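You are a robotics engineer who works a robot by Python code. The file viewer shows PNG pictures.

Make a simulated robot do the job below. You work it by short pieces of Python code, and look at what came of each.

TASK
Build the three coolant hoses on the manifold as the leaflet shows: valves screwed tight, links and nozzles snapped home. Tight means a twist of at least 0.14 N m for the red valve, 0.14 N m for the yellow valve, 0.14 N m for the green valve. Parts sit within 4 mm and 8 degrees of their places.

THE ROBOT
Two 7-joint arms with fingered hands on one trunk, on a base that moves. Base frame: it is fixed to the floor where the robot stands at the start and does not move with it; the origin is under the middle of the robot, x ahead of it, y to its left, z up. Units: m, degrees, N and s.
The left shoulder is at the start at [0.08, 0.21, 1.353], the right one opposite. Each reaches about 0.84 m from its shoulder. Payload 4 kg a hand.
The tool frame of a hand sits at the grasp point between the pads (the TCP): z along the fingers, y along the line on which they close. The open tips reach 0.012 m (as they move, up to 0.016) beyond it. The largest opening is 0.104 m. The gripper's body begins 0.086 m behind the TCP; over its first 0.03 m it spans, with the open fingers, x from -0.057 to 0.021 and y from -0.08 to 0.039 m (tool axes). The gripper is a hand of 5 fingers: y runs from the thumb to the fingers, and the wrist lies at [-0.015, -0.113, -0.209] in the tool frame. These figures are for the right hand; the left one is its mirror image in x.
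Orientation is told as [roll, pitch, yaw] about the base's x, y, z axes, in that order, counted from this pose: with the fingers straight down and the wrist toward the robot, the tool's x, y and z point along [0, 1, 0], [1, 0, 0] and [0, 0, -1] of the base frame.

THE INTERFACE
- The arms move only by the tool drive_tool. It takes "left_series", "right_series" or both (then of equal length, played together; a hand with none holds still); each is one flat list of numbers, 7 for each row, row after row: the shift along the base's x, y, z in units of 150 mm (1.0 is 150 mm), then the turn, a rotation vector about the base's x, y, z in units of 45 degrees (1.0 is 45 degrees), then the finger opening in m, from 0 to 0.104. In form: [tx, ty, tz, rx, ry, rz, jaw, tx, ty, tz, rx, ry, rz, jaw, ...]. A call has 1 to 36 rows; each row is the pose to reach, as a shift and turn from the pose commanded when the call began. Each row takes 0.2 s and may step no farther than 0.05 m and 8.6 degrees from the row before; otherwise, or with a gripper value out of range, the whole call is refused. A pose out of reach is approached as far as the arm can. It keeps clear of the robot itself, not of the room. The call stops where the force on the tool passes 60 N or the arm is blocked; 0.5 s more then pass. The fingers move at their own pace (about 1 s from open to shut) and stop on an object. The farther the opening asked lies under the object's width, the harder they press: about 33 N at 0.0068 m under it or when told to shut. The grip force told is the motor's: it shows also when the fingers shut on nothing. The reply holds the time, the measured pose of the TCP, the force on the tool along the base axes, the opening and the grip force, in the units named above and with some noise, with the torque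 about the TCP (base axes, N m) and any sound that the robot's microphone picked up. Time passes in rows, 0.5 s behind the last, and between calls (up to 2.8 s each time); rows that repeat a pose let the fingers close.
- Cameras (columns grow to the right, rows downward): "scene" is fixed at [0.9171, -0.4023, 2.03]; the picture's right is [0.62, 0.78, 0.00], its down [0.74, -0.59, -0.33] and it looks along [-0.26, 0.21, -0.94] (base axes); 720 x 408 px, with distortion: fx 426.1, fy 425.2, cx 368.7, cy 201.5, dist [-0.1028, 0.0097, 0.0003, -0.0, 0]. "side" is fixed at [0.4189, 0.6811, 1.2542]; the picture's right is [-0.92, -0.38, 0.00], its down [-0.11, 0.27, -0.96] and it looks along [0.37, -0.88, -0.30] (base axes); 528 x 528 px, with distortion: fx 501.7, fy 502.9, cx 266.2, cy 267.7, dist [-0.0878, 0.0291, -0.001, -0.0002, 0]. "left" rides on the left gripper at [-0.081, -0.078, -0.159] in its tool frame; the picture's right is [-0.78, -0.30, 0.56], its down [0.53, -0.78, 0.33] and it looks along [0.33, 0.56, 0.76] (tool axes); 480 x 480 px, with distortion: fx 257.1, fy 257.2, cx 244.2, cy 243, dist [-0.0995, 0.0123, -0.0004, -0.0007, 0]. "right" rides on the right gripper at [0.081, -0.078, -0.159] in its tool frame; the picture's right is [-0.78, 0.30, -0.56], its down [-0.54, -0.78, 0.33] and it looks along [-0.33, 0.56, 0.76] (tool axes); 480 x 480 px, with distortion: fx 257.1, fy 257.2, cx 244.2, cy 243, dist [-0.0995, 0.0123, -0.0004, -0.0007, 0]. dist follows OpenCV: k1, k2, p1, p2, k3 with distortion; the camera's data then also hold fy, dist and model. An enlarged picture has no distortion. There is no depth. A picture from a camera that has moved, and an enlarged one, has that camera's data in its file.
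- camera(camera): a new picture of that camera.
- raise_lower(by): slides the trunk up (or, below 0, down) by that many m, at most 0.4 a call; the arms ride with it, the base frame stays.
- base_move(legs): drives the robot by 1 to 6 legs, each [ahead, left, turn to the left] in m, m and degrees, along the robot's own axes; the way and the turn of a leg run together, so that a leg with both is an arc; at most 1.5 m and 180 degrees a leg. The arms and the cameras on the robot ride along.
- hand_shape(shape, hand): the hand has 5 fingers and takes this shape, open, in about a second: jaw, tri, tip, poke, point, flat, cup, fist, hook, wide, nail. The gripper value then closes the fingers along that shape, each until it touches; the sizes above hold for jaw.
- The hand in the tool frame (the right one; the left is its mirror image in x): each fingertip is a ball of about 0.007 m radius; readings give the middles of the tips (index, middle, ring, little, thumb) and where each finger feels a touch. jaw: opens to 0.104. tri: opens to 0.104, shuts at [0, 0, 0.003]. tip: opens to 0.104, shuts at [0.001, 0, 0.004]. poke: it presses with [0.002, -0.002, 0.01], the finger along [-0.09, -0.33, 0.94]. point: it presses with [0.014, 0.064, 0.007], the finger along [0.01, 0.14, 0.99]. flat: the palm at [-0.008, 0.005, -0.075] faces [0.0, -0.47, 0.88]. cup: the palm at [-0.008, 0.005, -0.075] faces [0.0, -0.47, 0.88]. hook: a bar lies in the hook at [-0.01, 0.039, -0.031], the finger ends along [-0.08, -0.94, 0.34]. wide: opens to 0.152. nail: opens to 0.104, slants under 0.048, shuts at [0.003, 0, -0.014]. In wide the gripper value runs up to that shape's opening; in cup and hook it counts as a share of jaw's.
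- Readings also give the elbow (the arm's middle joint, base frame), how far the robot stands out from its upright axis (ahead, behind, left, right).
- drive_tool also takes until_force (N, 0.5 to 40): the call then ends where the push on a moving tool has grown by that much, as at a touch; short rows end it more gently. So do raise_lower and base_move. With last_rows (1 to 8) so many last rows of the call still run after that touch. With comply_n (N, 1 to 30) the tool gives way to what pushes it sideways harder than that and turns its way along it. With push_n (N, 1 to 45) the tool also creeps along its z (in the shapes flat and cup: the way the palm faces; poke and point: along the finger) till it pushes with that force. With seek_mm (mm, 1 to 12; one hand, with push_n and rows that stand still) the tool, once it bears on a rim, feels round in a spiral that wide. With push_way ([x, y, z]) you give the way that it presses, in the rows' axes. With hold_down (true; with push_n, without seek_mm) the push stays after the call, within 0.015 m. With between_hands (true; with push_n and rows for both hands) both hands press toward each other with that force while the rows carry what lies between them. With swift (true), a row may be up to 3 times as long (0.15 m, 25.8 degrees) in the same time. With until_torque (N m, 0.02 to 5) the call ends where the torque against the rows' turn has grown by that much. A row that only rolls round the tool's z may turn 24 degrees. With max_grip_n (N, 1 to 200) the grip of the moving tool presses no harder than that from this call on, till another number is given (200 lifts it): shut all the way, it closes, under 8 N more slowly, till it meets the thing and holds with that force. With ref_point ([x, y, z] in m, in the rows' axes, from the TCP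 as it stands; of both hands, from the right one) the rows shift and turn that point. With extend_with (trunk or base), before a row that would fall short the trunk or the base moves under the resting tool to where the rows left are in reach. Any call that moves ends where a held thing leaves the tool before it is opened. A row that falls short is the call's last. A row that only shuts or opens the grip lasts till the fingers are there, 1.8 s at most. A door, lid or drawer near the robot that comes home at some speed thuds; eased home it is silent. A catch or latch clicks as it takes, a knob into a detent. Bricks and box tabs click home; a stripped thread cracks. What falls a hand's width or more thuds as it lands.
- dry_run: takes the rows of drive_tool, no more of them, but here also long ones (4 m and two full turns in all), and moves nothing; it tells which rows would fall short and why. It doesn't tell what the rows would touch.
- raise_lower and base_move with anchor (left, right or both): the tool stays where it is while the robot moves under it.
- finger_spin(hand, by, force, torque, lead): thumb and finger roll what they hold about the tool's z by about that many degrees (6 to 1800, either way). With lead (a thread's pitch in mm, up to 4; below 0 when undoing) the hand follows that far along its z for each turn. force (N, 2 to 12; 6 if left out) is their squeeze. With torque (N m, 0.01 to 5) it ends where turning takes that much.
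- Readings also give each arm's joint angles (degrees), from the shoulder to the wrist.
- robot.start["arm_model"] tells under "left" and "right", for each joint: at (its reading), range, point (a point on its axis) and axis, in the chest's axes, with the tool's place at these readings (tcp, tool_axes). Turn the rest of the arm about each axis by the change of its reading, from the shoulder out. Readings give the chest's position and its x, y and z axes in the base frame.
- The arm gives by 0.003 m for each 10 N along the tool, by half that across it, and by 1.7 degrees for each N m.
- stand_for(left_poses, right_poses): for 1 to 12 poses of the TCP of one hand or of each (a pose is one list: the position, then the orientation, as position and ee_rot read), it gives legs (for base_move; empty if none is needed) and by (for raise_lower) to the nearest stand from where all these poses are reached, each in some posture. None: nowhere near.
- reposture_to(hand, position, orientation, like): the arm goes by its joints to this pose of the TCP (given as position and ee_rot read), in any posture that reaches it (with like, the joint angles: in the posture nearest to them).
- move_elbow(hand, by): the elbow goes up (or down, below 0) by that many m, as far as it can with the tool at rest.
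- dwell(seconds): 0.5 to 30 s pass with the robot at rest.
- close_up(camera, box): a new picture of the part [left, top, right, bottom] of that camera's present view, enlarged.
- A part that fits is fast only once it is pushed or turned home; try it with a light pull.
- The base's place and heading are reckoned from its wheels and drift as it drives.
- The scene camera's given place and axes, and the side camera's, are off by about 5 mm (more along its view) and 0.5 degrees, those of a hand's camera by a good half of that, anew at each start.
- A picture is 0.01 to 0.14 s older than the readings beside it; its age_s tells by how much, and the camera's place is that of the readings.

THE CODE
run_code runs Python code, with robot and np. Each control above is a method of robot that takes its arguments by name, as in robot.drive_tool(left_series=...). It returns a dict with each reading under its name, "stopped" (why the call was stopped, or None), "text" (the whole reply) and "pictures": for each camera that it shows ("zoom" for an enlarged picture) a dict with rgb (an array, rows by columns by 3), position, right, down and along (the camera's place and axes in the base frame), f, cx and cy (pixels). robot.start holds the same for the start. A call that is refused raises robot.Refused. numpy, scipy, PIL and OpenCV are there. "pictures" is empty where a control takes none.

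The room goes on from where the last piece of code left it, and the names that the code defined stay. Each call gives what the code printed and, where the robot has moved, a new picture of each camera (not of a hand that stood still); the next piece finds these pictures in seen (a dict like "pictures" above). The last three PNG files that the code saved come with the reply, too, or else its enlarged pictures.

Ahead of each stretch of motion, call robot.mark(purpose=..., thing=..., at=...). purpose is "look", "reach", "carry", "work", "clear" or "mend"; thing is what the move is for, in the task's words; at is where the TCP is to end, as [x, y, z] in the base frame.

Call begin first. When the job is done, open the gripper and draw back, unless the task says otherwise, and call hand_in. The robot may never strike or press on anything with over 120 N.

Request:
begin()

```text
The code runs in /workdir/runs/start0.
time: 0.0
left_position: [0.4997, 0.2472, 1.1393]
left_ee_rot: [0.0, 0.1, 0.0]
left_force: [-0.1, -0.6, 0.8]
left_moment: [-0.03, 0.01, 0.01]
left_grip_width: 0.1038
left_grasp_force: 0.1
left_shape: jaw
left_fingertips: [[-0.0056, 0.0583, 0.0026], [0.0102, 0.0583, 0.0038], [0.0284, 0.0596, -0.0004], [0.0426, 0.0575, -0.0194], [0.0004, -0.0588, 0.002]]
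left_joint angles: [13.8, 34.3, -4.7, 110.7, 8.5, -107.8, -3.7]
left_elbow: [0.2293, 0.2496, 1.0943]
right_position: [0.45, -0.1952, 1.1508]
right_ee_rot: [0.2, 0.0, 0.0]
right_force: [-0.3, -0.2, -0.2]
right_moment: [-0.01, -0.02, 0.03]
right_grip_width: 0.1037
right_grasp_force: 0.1
right_shape: jaw
right_fingertips: [[0.0052, 0.0571, 0.0032], [-0.0108, 0.0591, 0.0039], [-0.0275, 0.0594, -0.0002], [-0.0429, 0.0571, -0.0184], [0.0004, -0.0592, 0.0023]]
right_joint angles: [13.8, 31.4, -15.6, 122.5, 7.3, -115.4, 7.9]
right_elbow: [0.213, -0.2484, 1.0891]
trunk travel left (down, up): [-0.728, 0.112]
robot x, y, heading: [-0.0016, 0.0018, -0.0]
stands out: [0.576, 0.27, 0.311, 0.299]
chest position: [0.0031, 0.0003, 1.3524]
chest axes: [[1.0, 0.0, -0.0024], [0.0, 1.0, -0.0001], [0.0024, 0.0001, 1.0]]
at 0 s; pictures: scene, right, left, side
```

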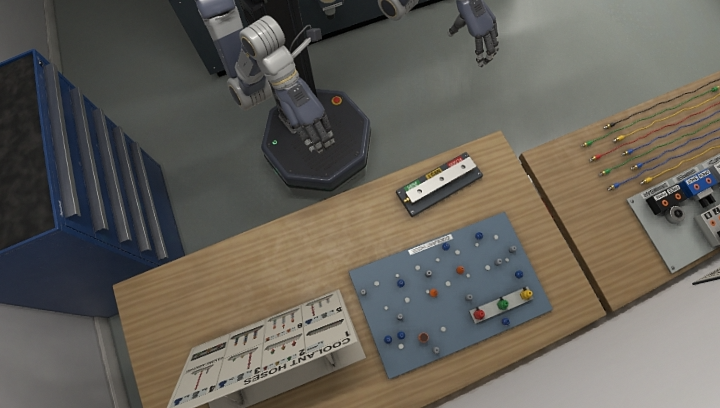

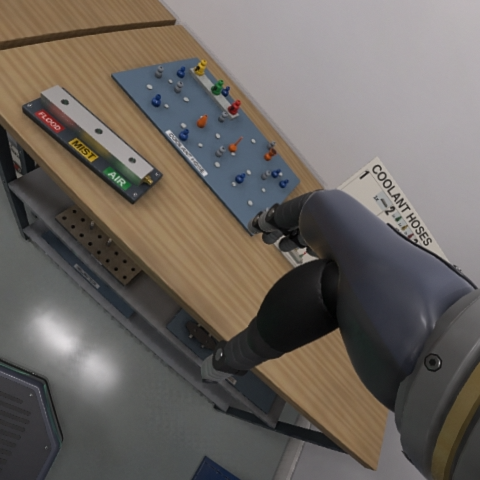

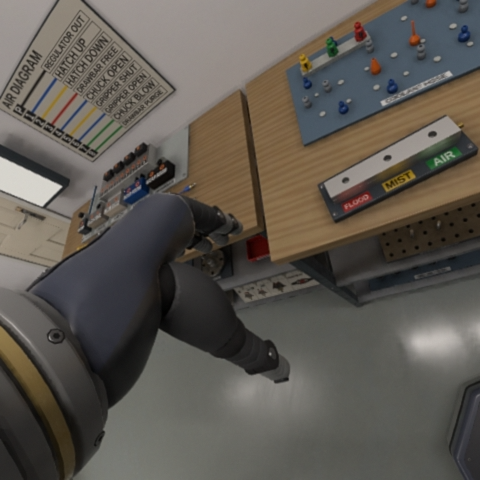

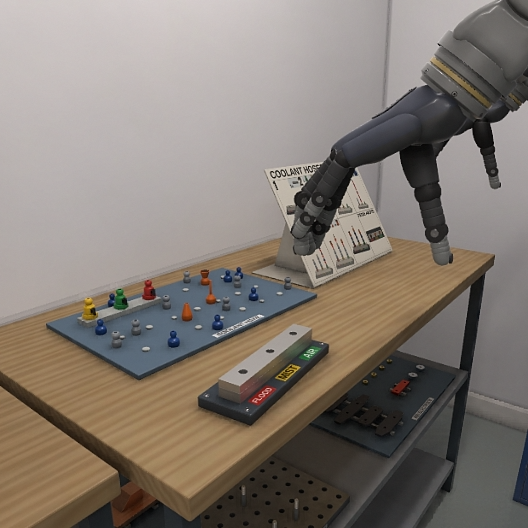

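```python
from PIL import Image
import cv2, os
print(robot.start.keys())
print(robot.start['arm_model'])
def save(rgb,name,scale=1):
    im=Image.fromarray(np.asarray(rgb).astype('uint8'))
    if scale!=1: im=im.resize((int(im.width*scale),int(im.height*scale)),Image.LANCZOS)
    im.save(name)
z1=robot.close_up(camera='scene',box=[160,280,380,408])
z2=robot.close_up(camera='scene',box=[340,195,560,385])
z3=robot.close_up(camera='side',box=[255,155,405,295])
for i,z in enumerate([z1,z2,z3]):
    p=z['pictures']['zoom']; print({k:(v if k!='rgb' else v.shape) for k,v in p.items()})
save(np.rot90(z1['pictures']['zoom']['rgb'],2),'a.png',1.5)
save(z2['pictures']['zoom']['rgb'],'b.png',1.5)
save(z3['pictures']['zoom']['rgb'],'c.png',1.5)
```

```text
dict_keys(['stopped', 'text', 'time', 'left_position', 'left_ee_rot', 'left_force', 'left_moment', 'left_grip_width', 'left_grasp_force', 'left_shape', 'left_fingertips', 'left_joint angles', 'left_elbow', 'right_position', 'right_ee_rot', 'right_force', 'right_moment', 'right_grip_width', 'right_grasp_force', 'right_shape', 'right_fingertips', 'right_joint angles', 'right_elbow', 'trunk travel left (down, up)', 'robot x, y, heading', 'stands out', 'chest position', 'chest axes', 'pictures', 'arm_model'])
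{'left': {'at': [13.79, 34.26, -4.69, 110.66, 8.48, -107.79, -3.74], 'range': [[-107.0, 107.0], [-66.0, 124.0], [-147.0, 147.0], [2.0, 147.0], [-164.0, 164.0], [-115.0, 115.0], [-172.0, 172.0]], 'point': [[0.0766, 0.2099, 0.0703], [0.0767, 0.2099, 0.0003], [0.1261, 0.2219, -0.074], [0.225, 0.2478, -0.2585], [0.2638, 0.2504, -0.1685], [0.3805, 0.2631, -0.0016], [0.4228, 0.2631, -0.0574]], 'axis': [[-0.0024, -0.0001, 1.0], [0.2383, -0.9712, 0.0005], [-0.5487, -0.1342, 0.8252], [0.172, -0.984, -0.0457], [-0.5719, -0.062, -0.818], [0.0519, -0.9979, 0.0393], [-0.6048, 0.0, 0.7964]], 'slides': [False, False, False, False, False, False, False], 'tcp': [0.4947, 0.2481, -0.2104], 'tool_axes': [[0.0001, 1.0, 0.0001], [1.0, -0.0001, 0.0038], [0.0038, 0.0001, -1.0]]}, 'right': {'at': [13.76, 31.41, -15.6, 122.51, 7.35, -115.39, 7.87], 'range': [[-107.0, 107.0], [-66.0, 124.0], [-147.0, 147.0], [2.0, 147.0], [-164.0, 164.0], [-115.0, 115.0], [-172.0, 172.0]], 'point': [[0.0766, -0.2101, 0.0703], [0.0767, -0.2101, 0.0003], [0.1225, -0.2213, -0.0764], [0.212, -0.2486, -0.2655], [0.2377, -0.2355, -0.1718], [0.3301, -0.2107, 0.0084], [0.3724, -0.2106, -0.0473]], 'axis': [[0.0024, 0.0001, -1.0], [-0.2378, -0.9713, -0.0007], [0.5083, -0.1239, -0.8522], [-0.0065, -0.9901, 0.14], [0.4531, 0.1219, 0.8831], [0.1075, -0.9908, 0.0816], [0.6052, 0.0001, -0.7961]], 'slides': [False, False, False, False, False, False, False], 'tcp': [0.4445, -0.1956, -0.2003], 'tool_axes': [[0.0015, 1.0, 0.0013], [1.0, -0.0015, 0.0042], [0.0042, 0.0013, -1.0]]}}
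{'position': array([ 0.9171, -0.4023,  2.03  ]), 'right': array([0.6249, 0.7807, 0.    ]), 'down': array([ 0.7361, -0.5892, -0.3332]), 'along': array([-0.2601,  0.2082, -0.9429]), 'f': 1260.0, 'cx': 668.0, 'cy': -233.6, 'age_s': 0.068, 'rgb': (411, 720, 3)}
{'position': array([ 0.9171, -0.4023,  2.03  ]), 'right': array([0.6249, 0.7807, 0.    ]), 'down': array([ 0.7361, -0.5892, -0.3332]), 'along': array([-0.2601,  0.2082, -0.9429]), 'f': 883.3, 'cx': 183.4, 'cy': 13.9, 'age_s': 0.068, 'rgb': (411, 720, 3)}
{'position': array([0.4189, 0.6811, 1.2542]), 'right': array([-0.9231, -0.3845,  0.    ]), 'down': array([-0.114 ,  0.2736, -0.9551]), 'along': array([ 0.3673, -0.8816, -0.2964]), 'f': 1748.8, 'cx': 39.0, 'cy': 413.9, 'age_s': 0.083, 'rgb': (528, 528, 3)}
at 0 s; pictures: a.png, b.png, c.png
```

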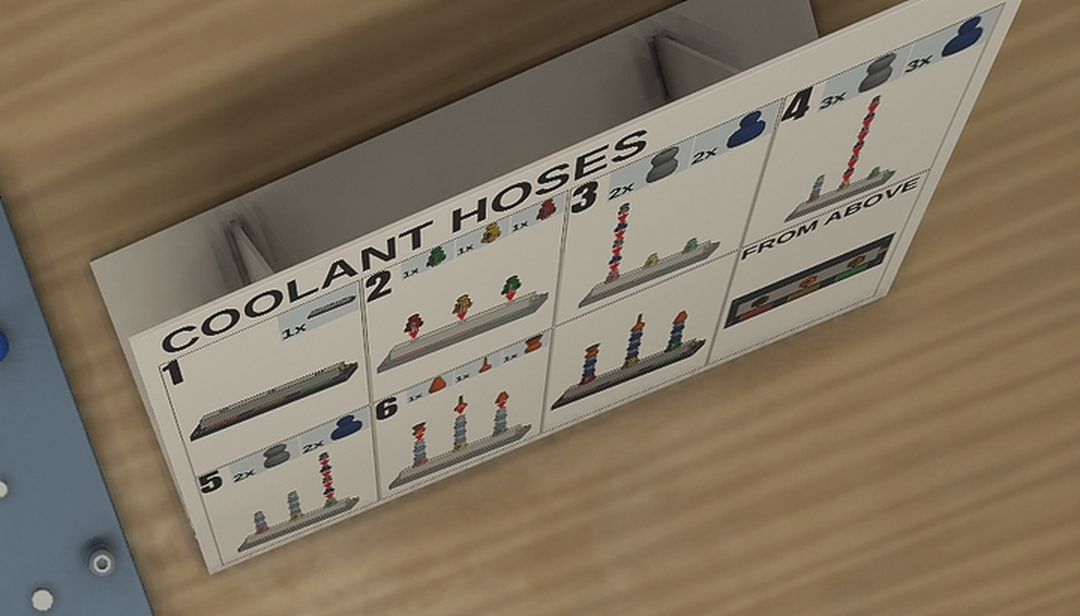

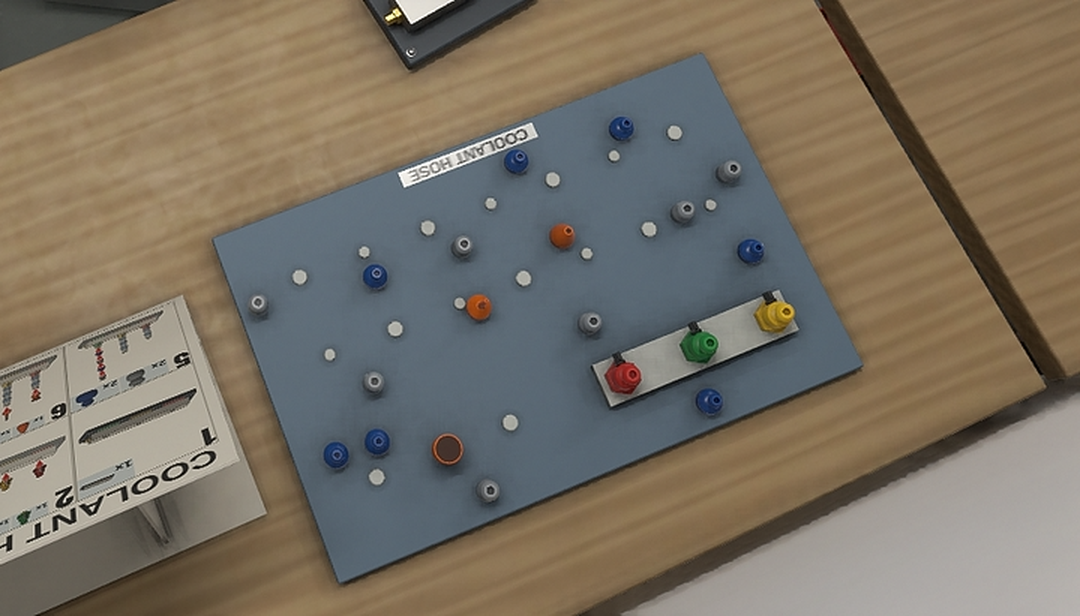

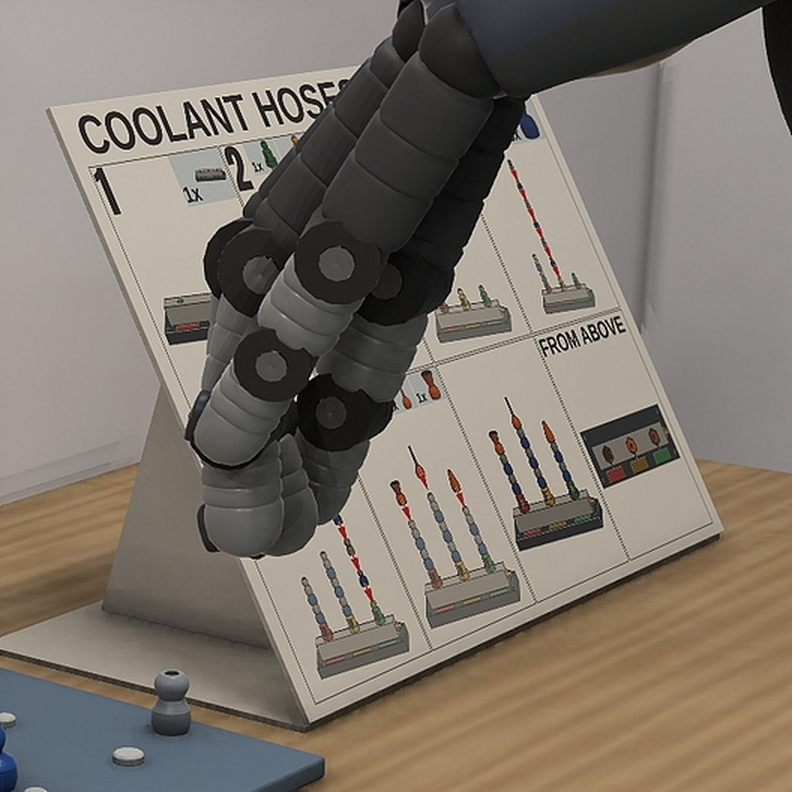

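```python
def zoom(cam,box,name=None,scale=1.5,rot=0):
    z=robot.close_up(camera=cam,box=box)['pictures']['zoom']
    if name: save(np.rot90(z['rgb'],rot),name,scale)
    return z
za=zoom('side',[325,215,385,275],'a.png',2)
zb=zoom('side',[320,178,390,228],'b.png',2)
zc=zoom('side',[300,225,360,285],'c.png',2)
```

```text
at 0 s; pictures: a.png, b.png, c.png
```

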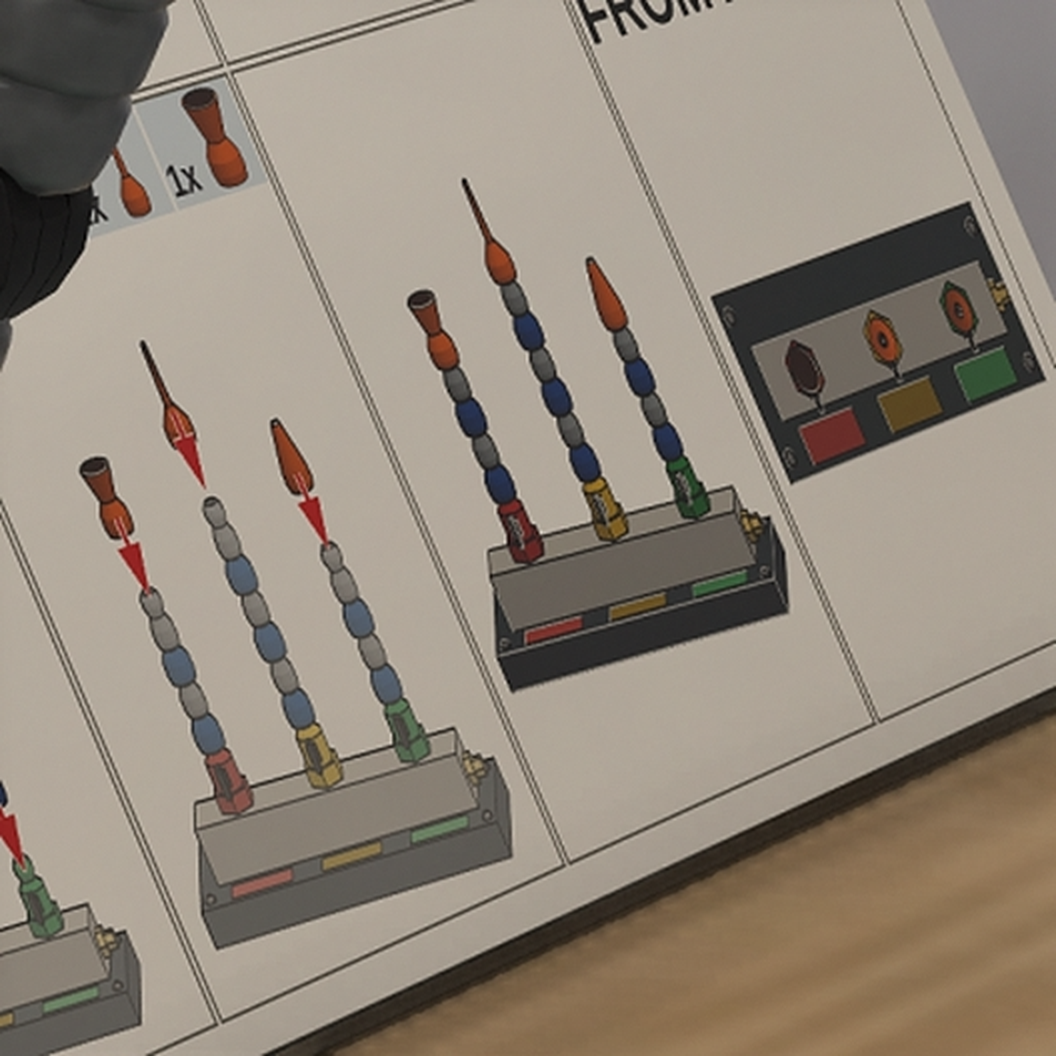

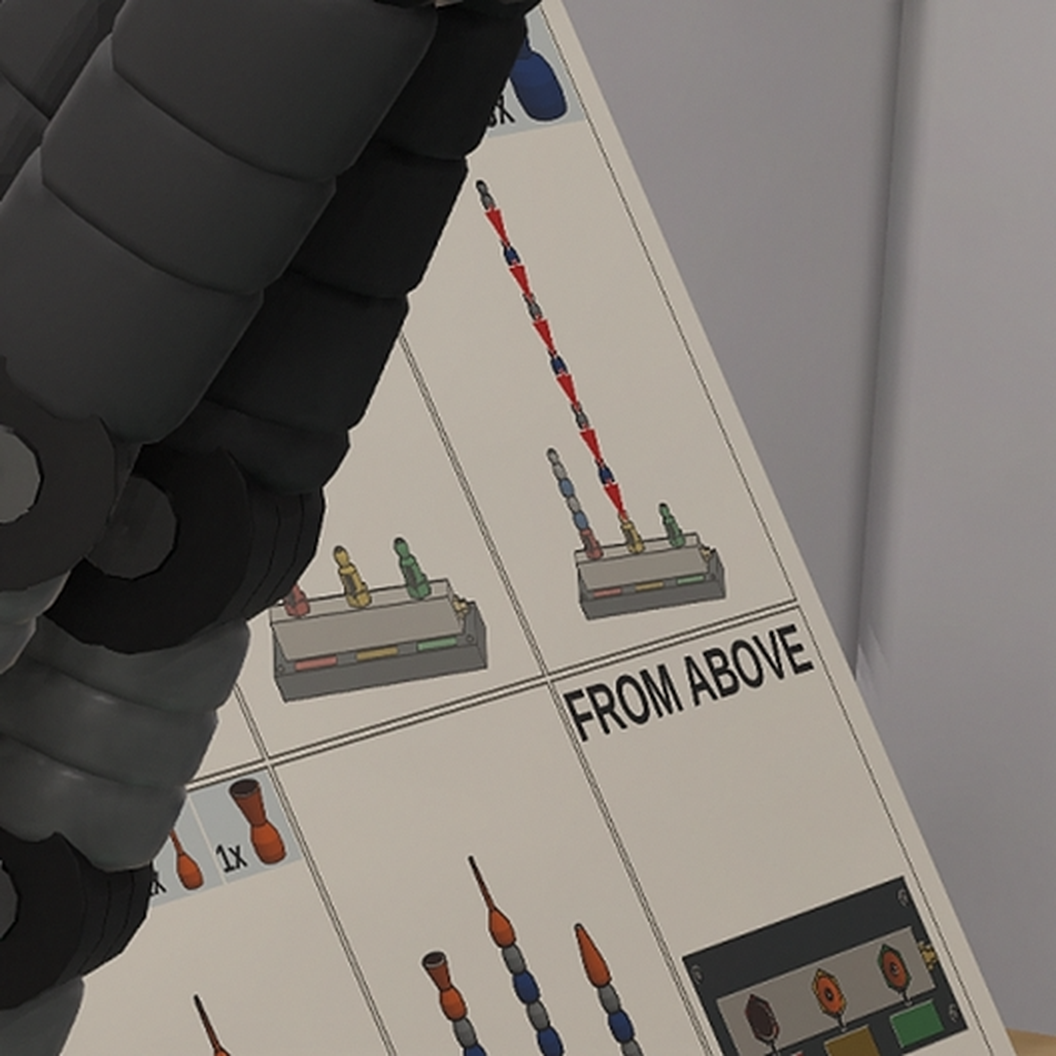

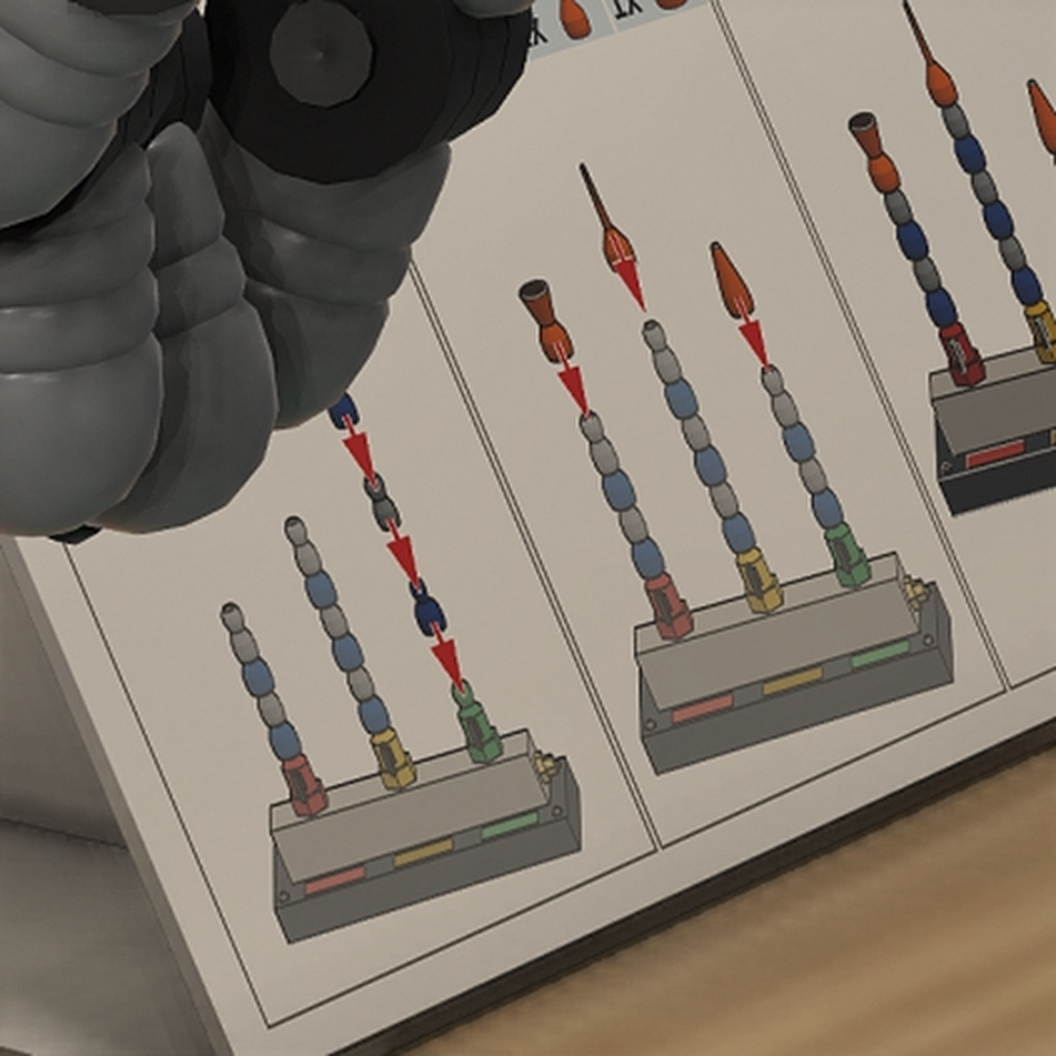

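```python
zd=zoom('scene',[215,322,305,373],'a.png',2,2)
ze=zoom('scene',[175,345,275,402],'b.png',2,2)
zf=zoom('scene',[265,290,355,345],'c.png',2,2)
```

```text
at 0 s; pictures: a.png, b.png, c.png
```

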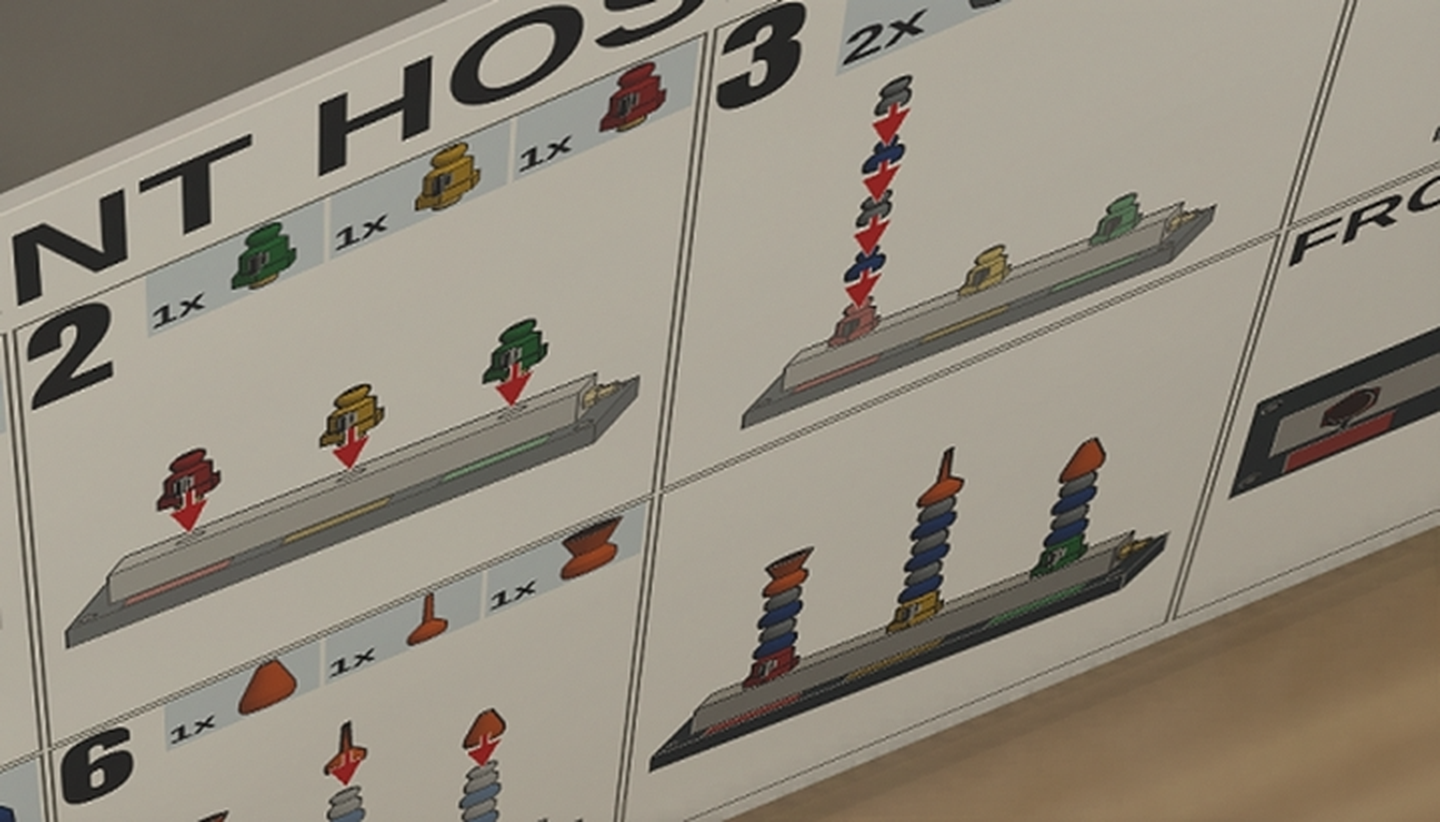

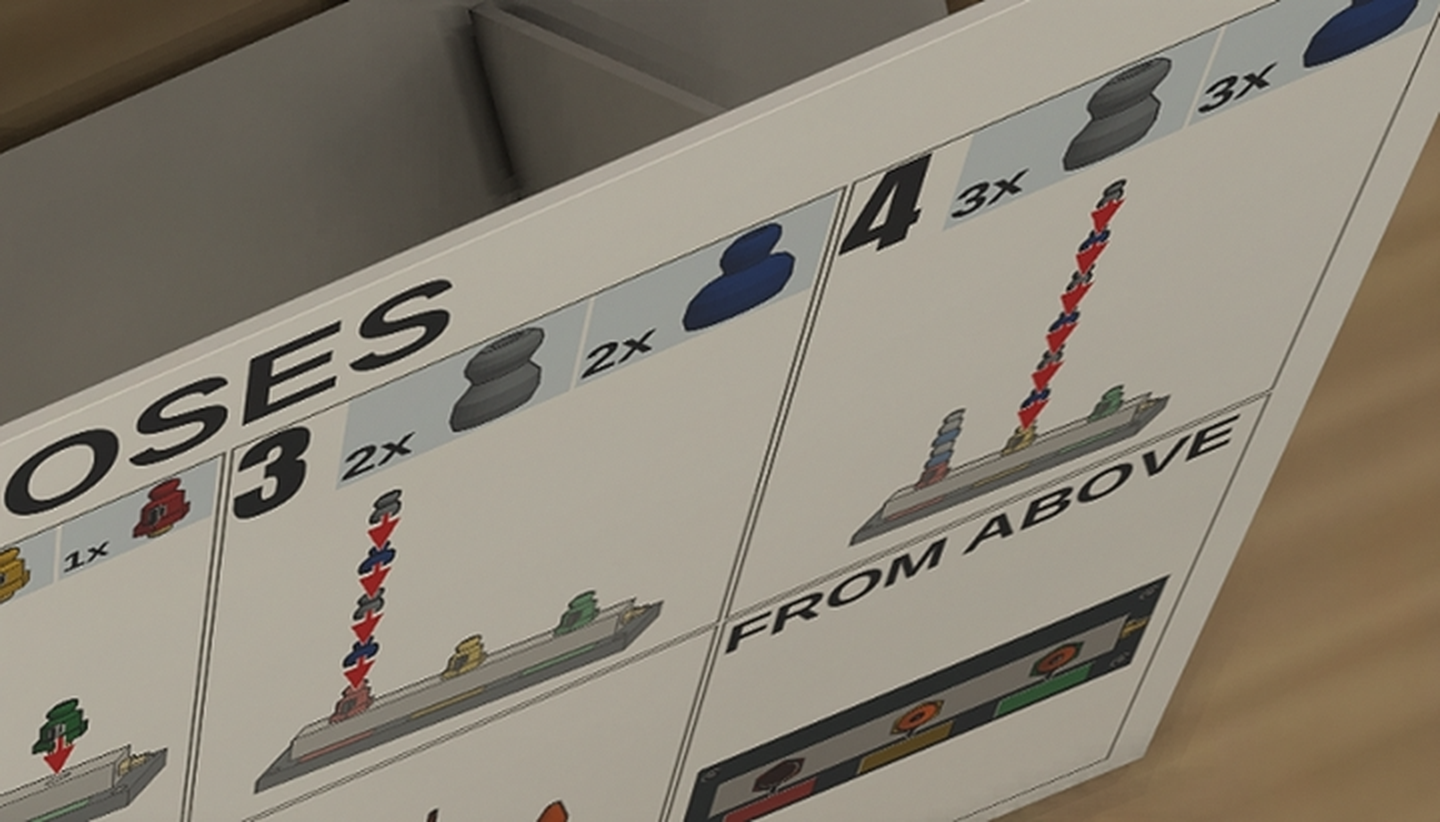

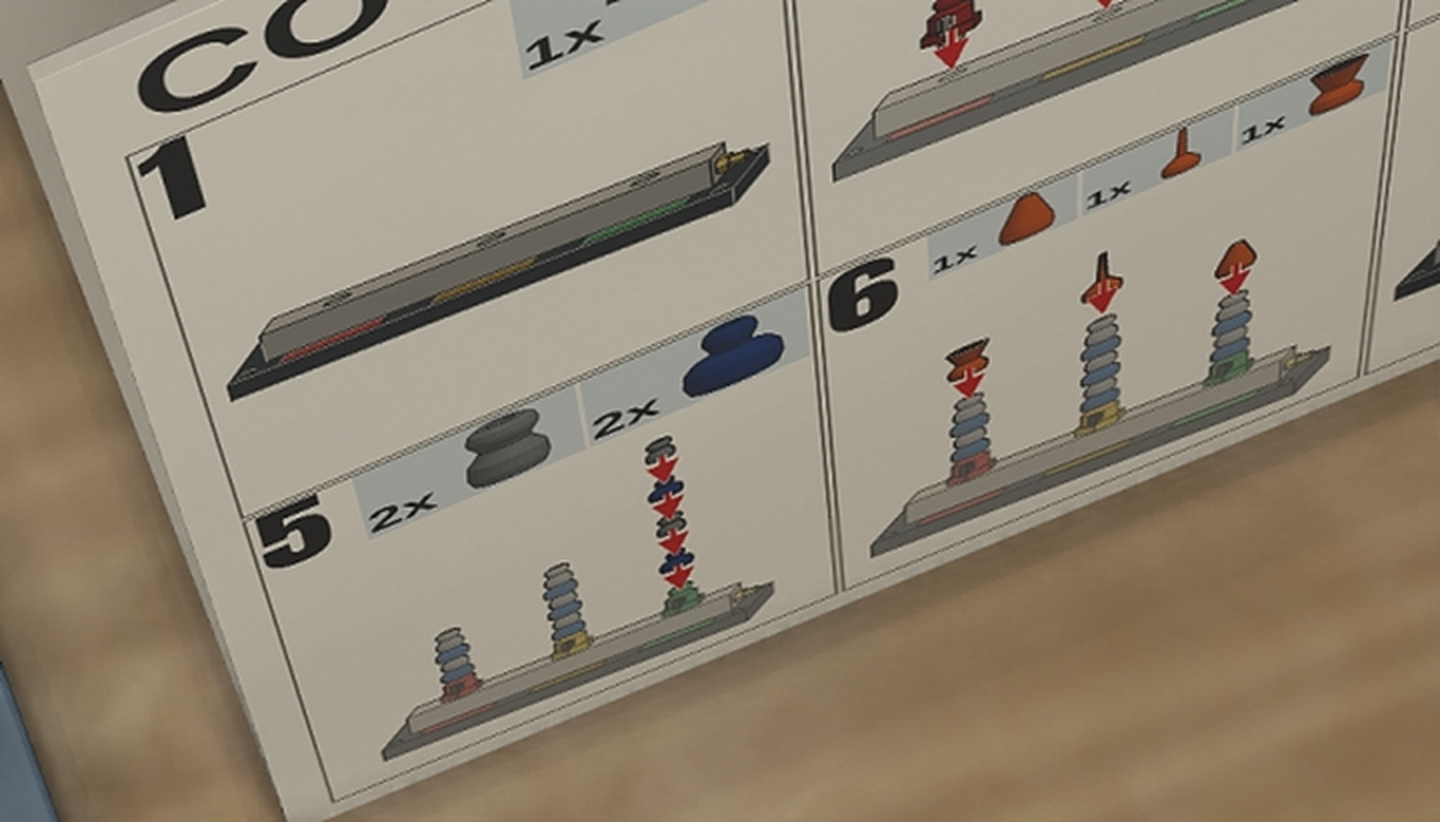

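```python
s1=zoom('side',[70,270,170,350],'a.png',2)
s2=zoom('side',[155,255,255,355],'b.png',2)
s3=zoom('side',[190,305,335,430],'c.png',2)
```

```text
at 0 s; pictures: a.png, b.png, c.png
```

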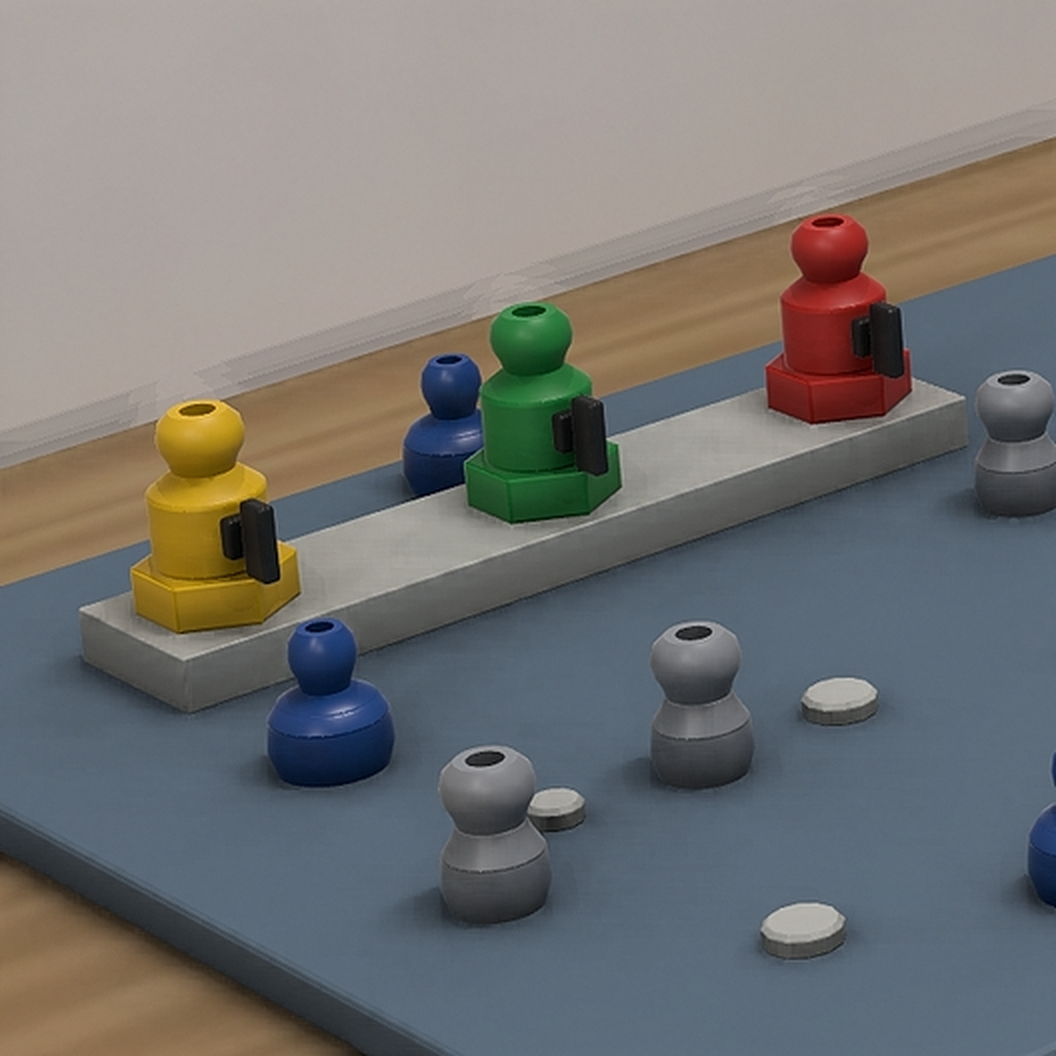

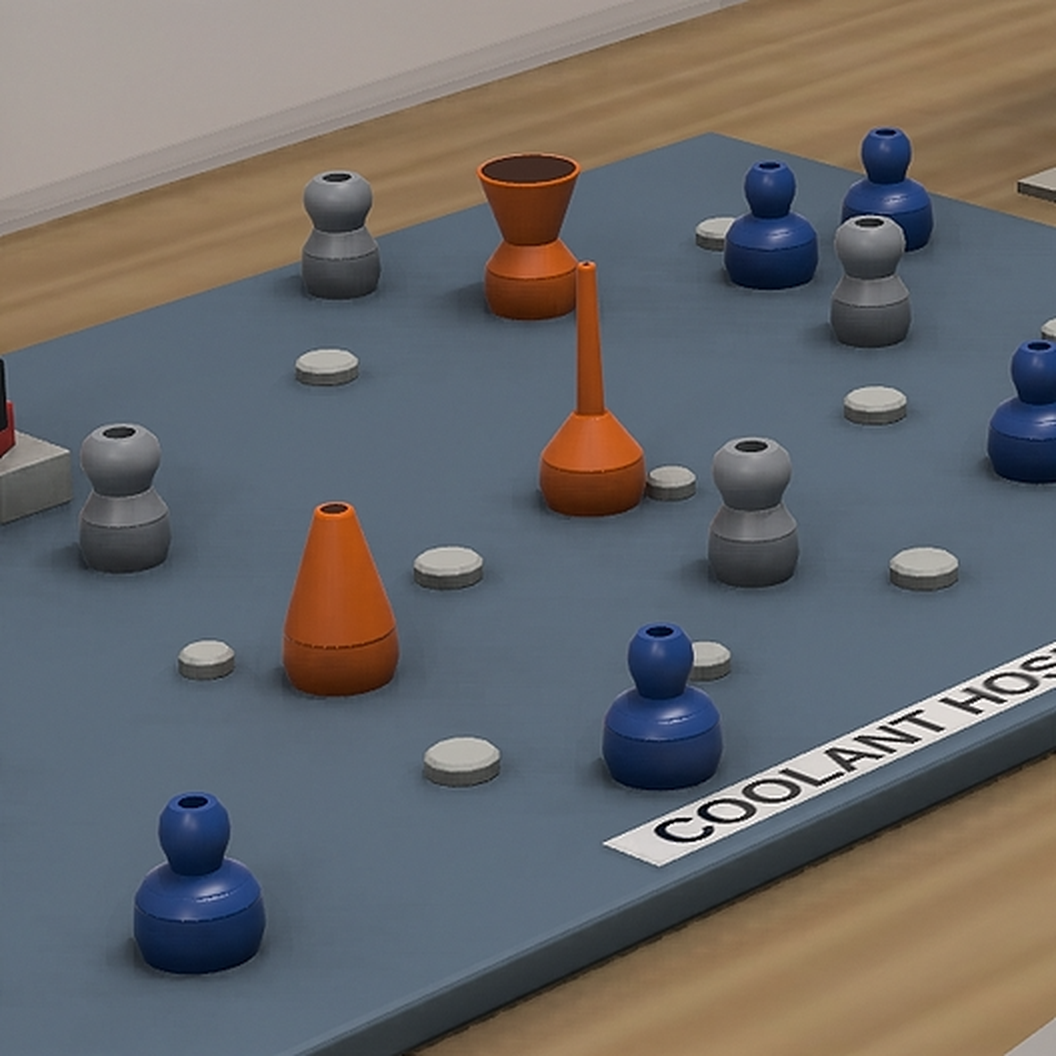

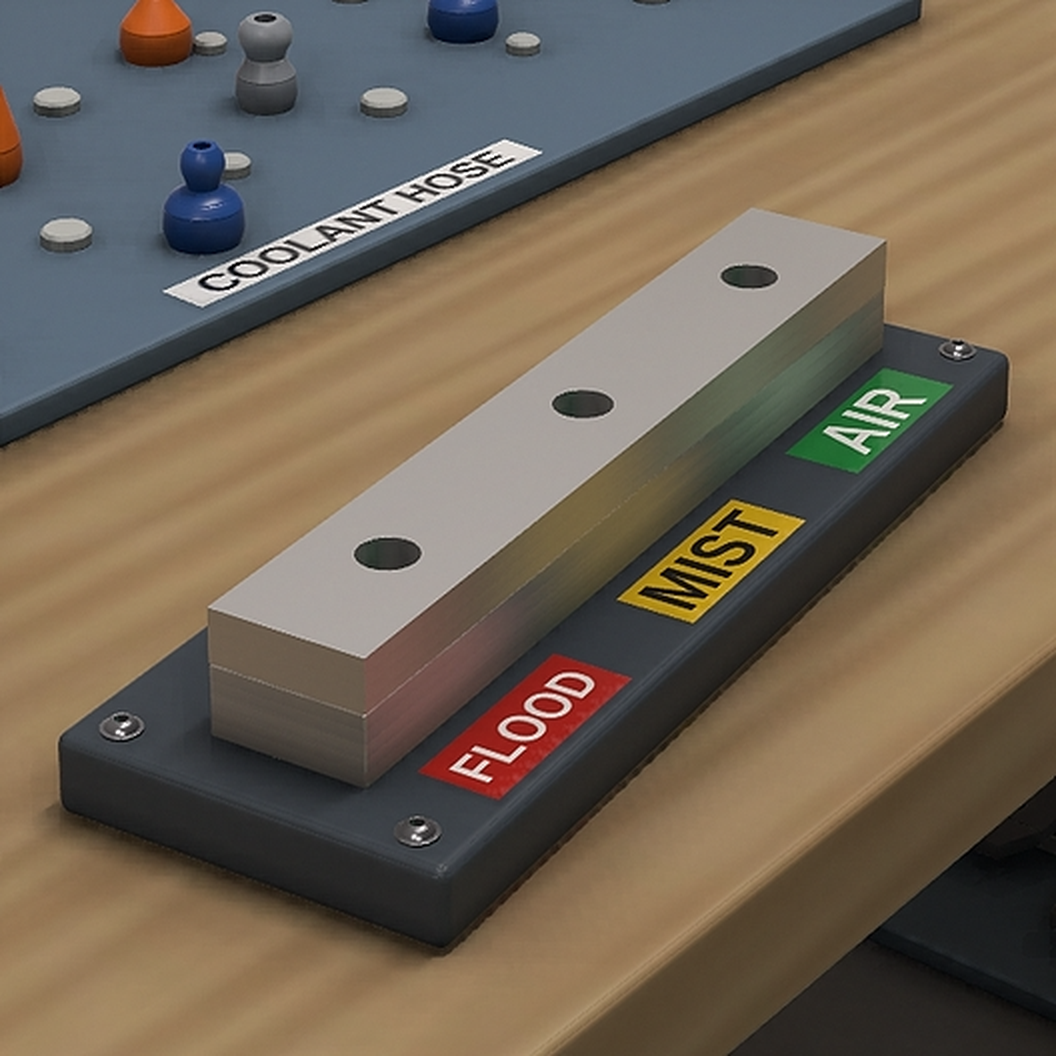

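```python
c1=zoom('scene',[455,270,555,335],'a.png',2)
c2=zoom('scene',[385,145,495,220],'b.png',2)
c3=zoom('scene',[355,260,475,365],'c.png',2)
```

```text
at 0 s; pictures: a.png, b.png, c.png
```

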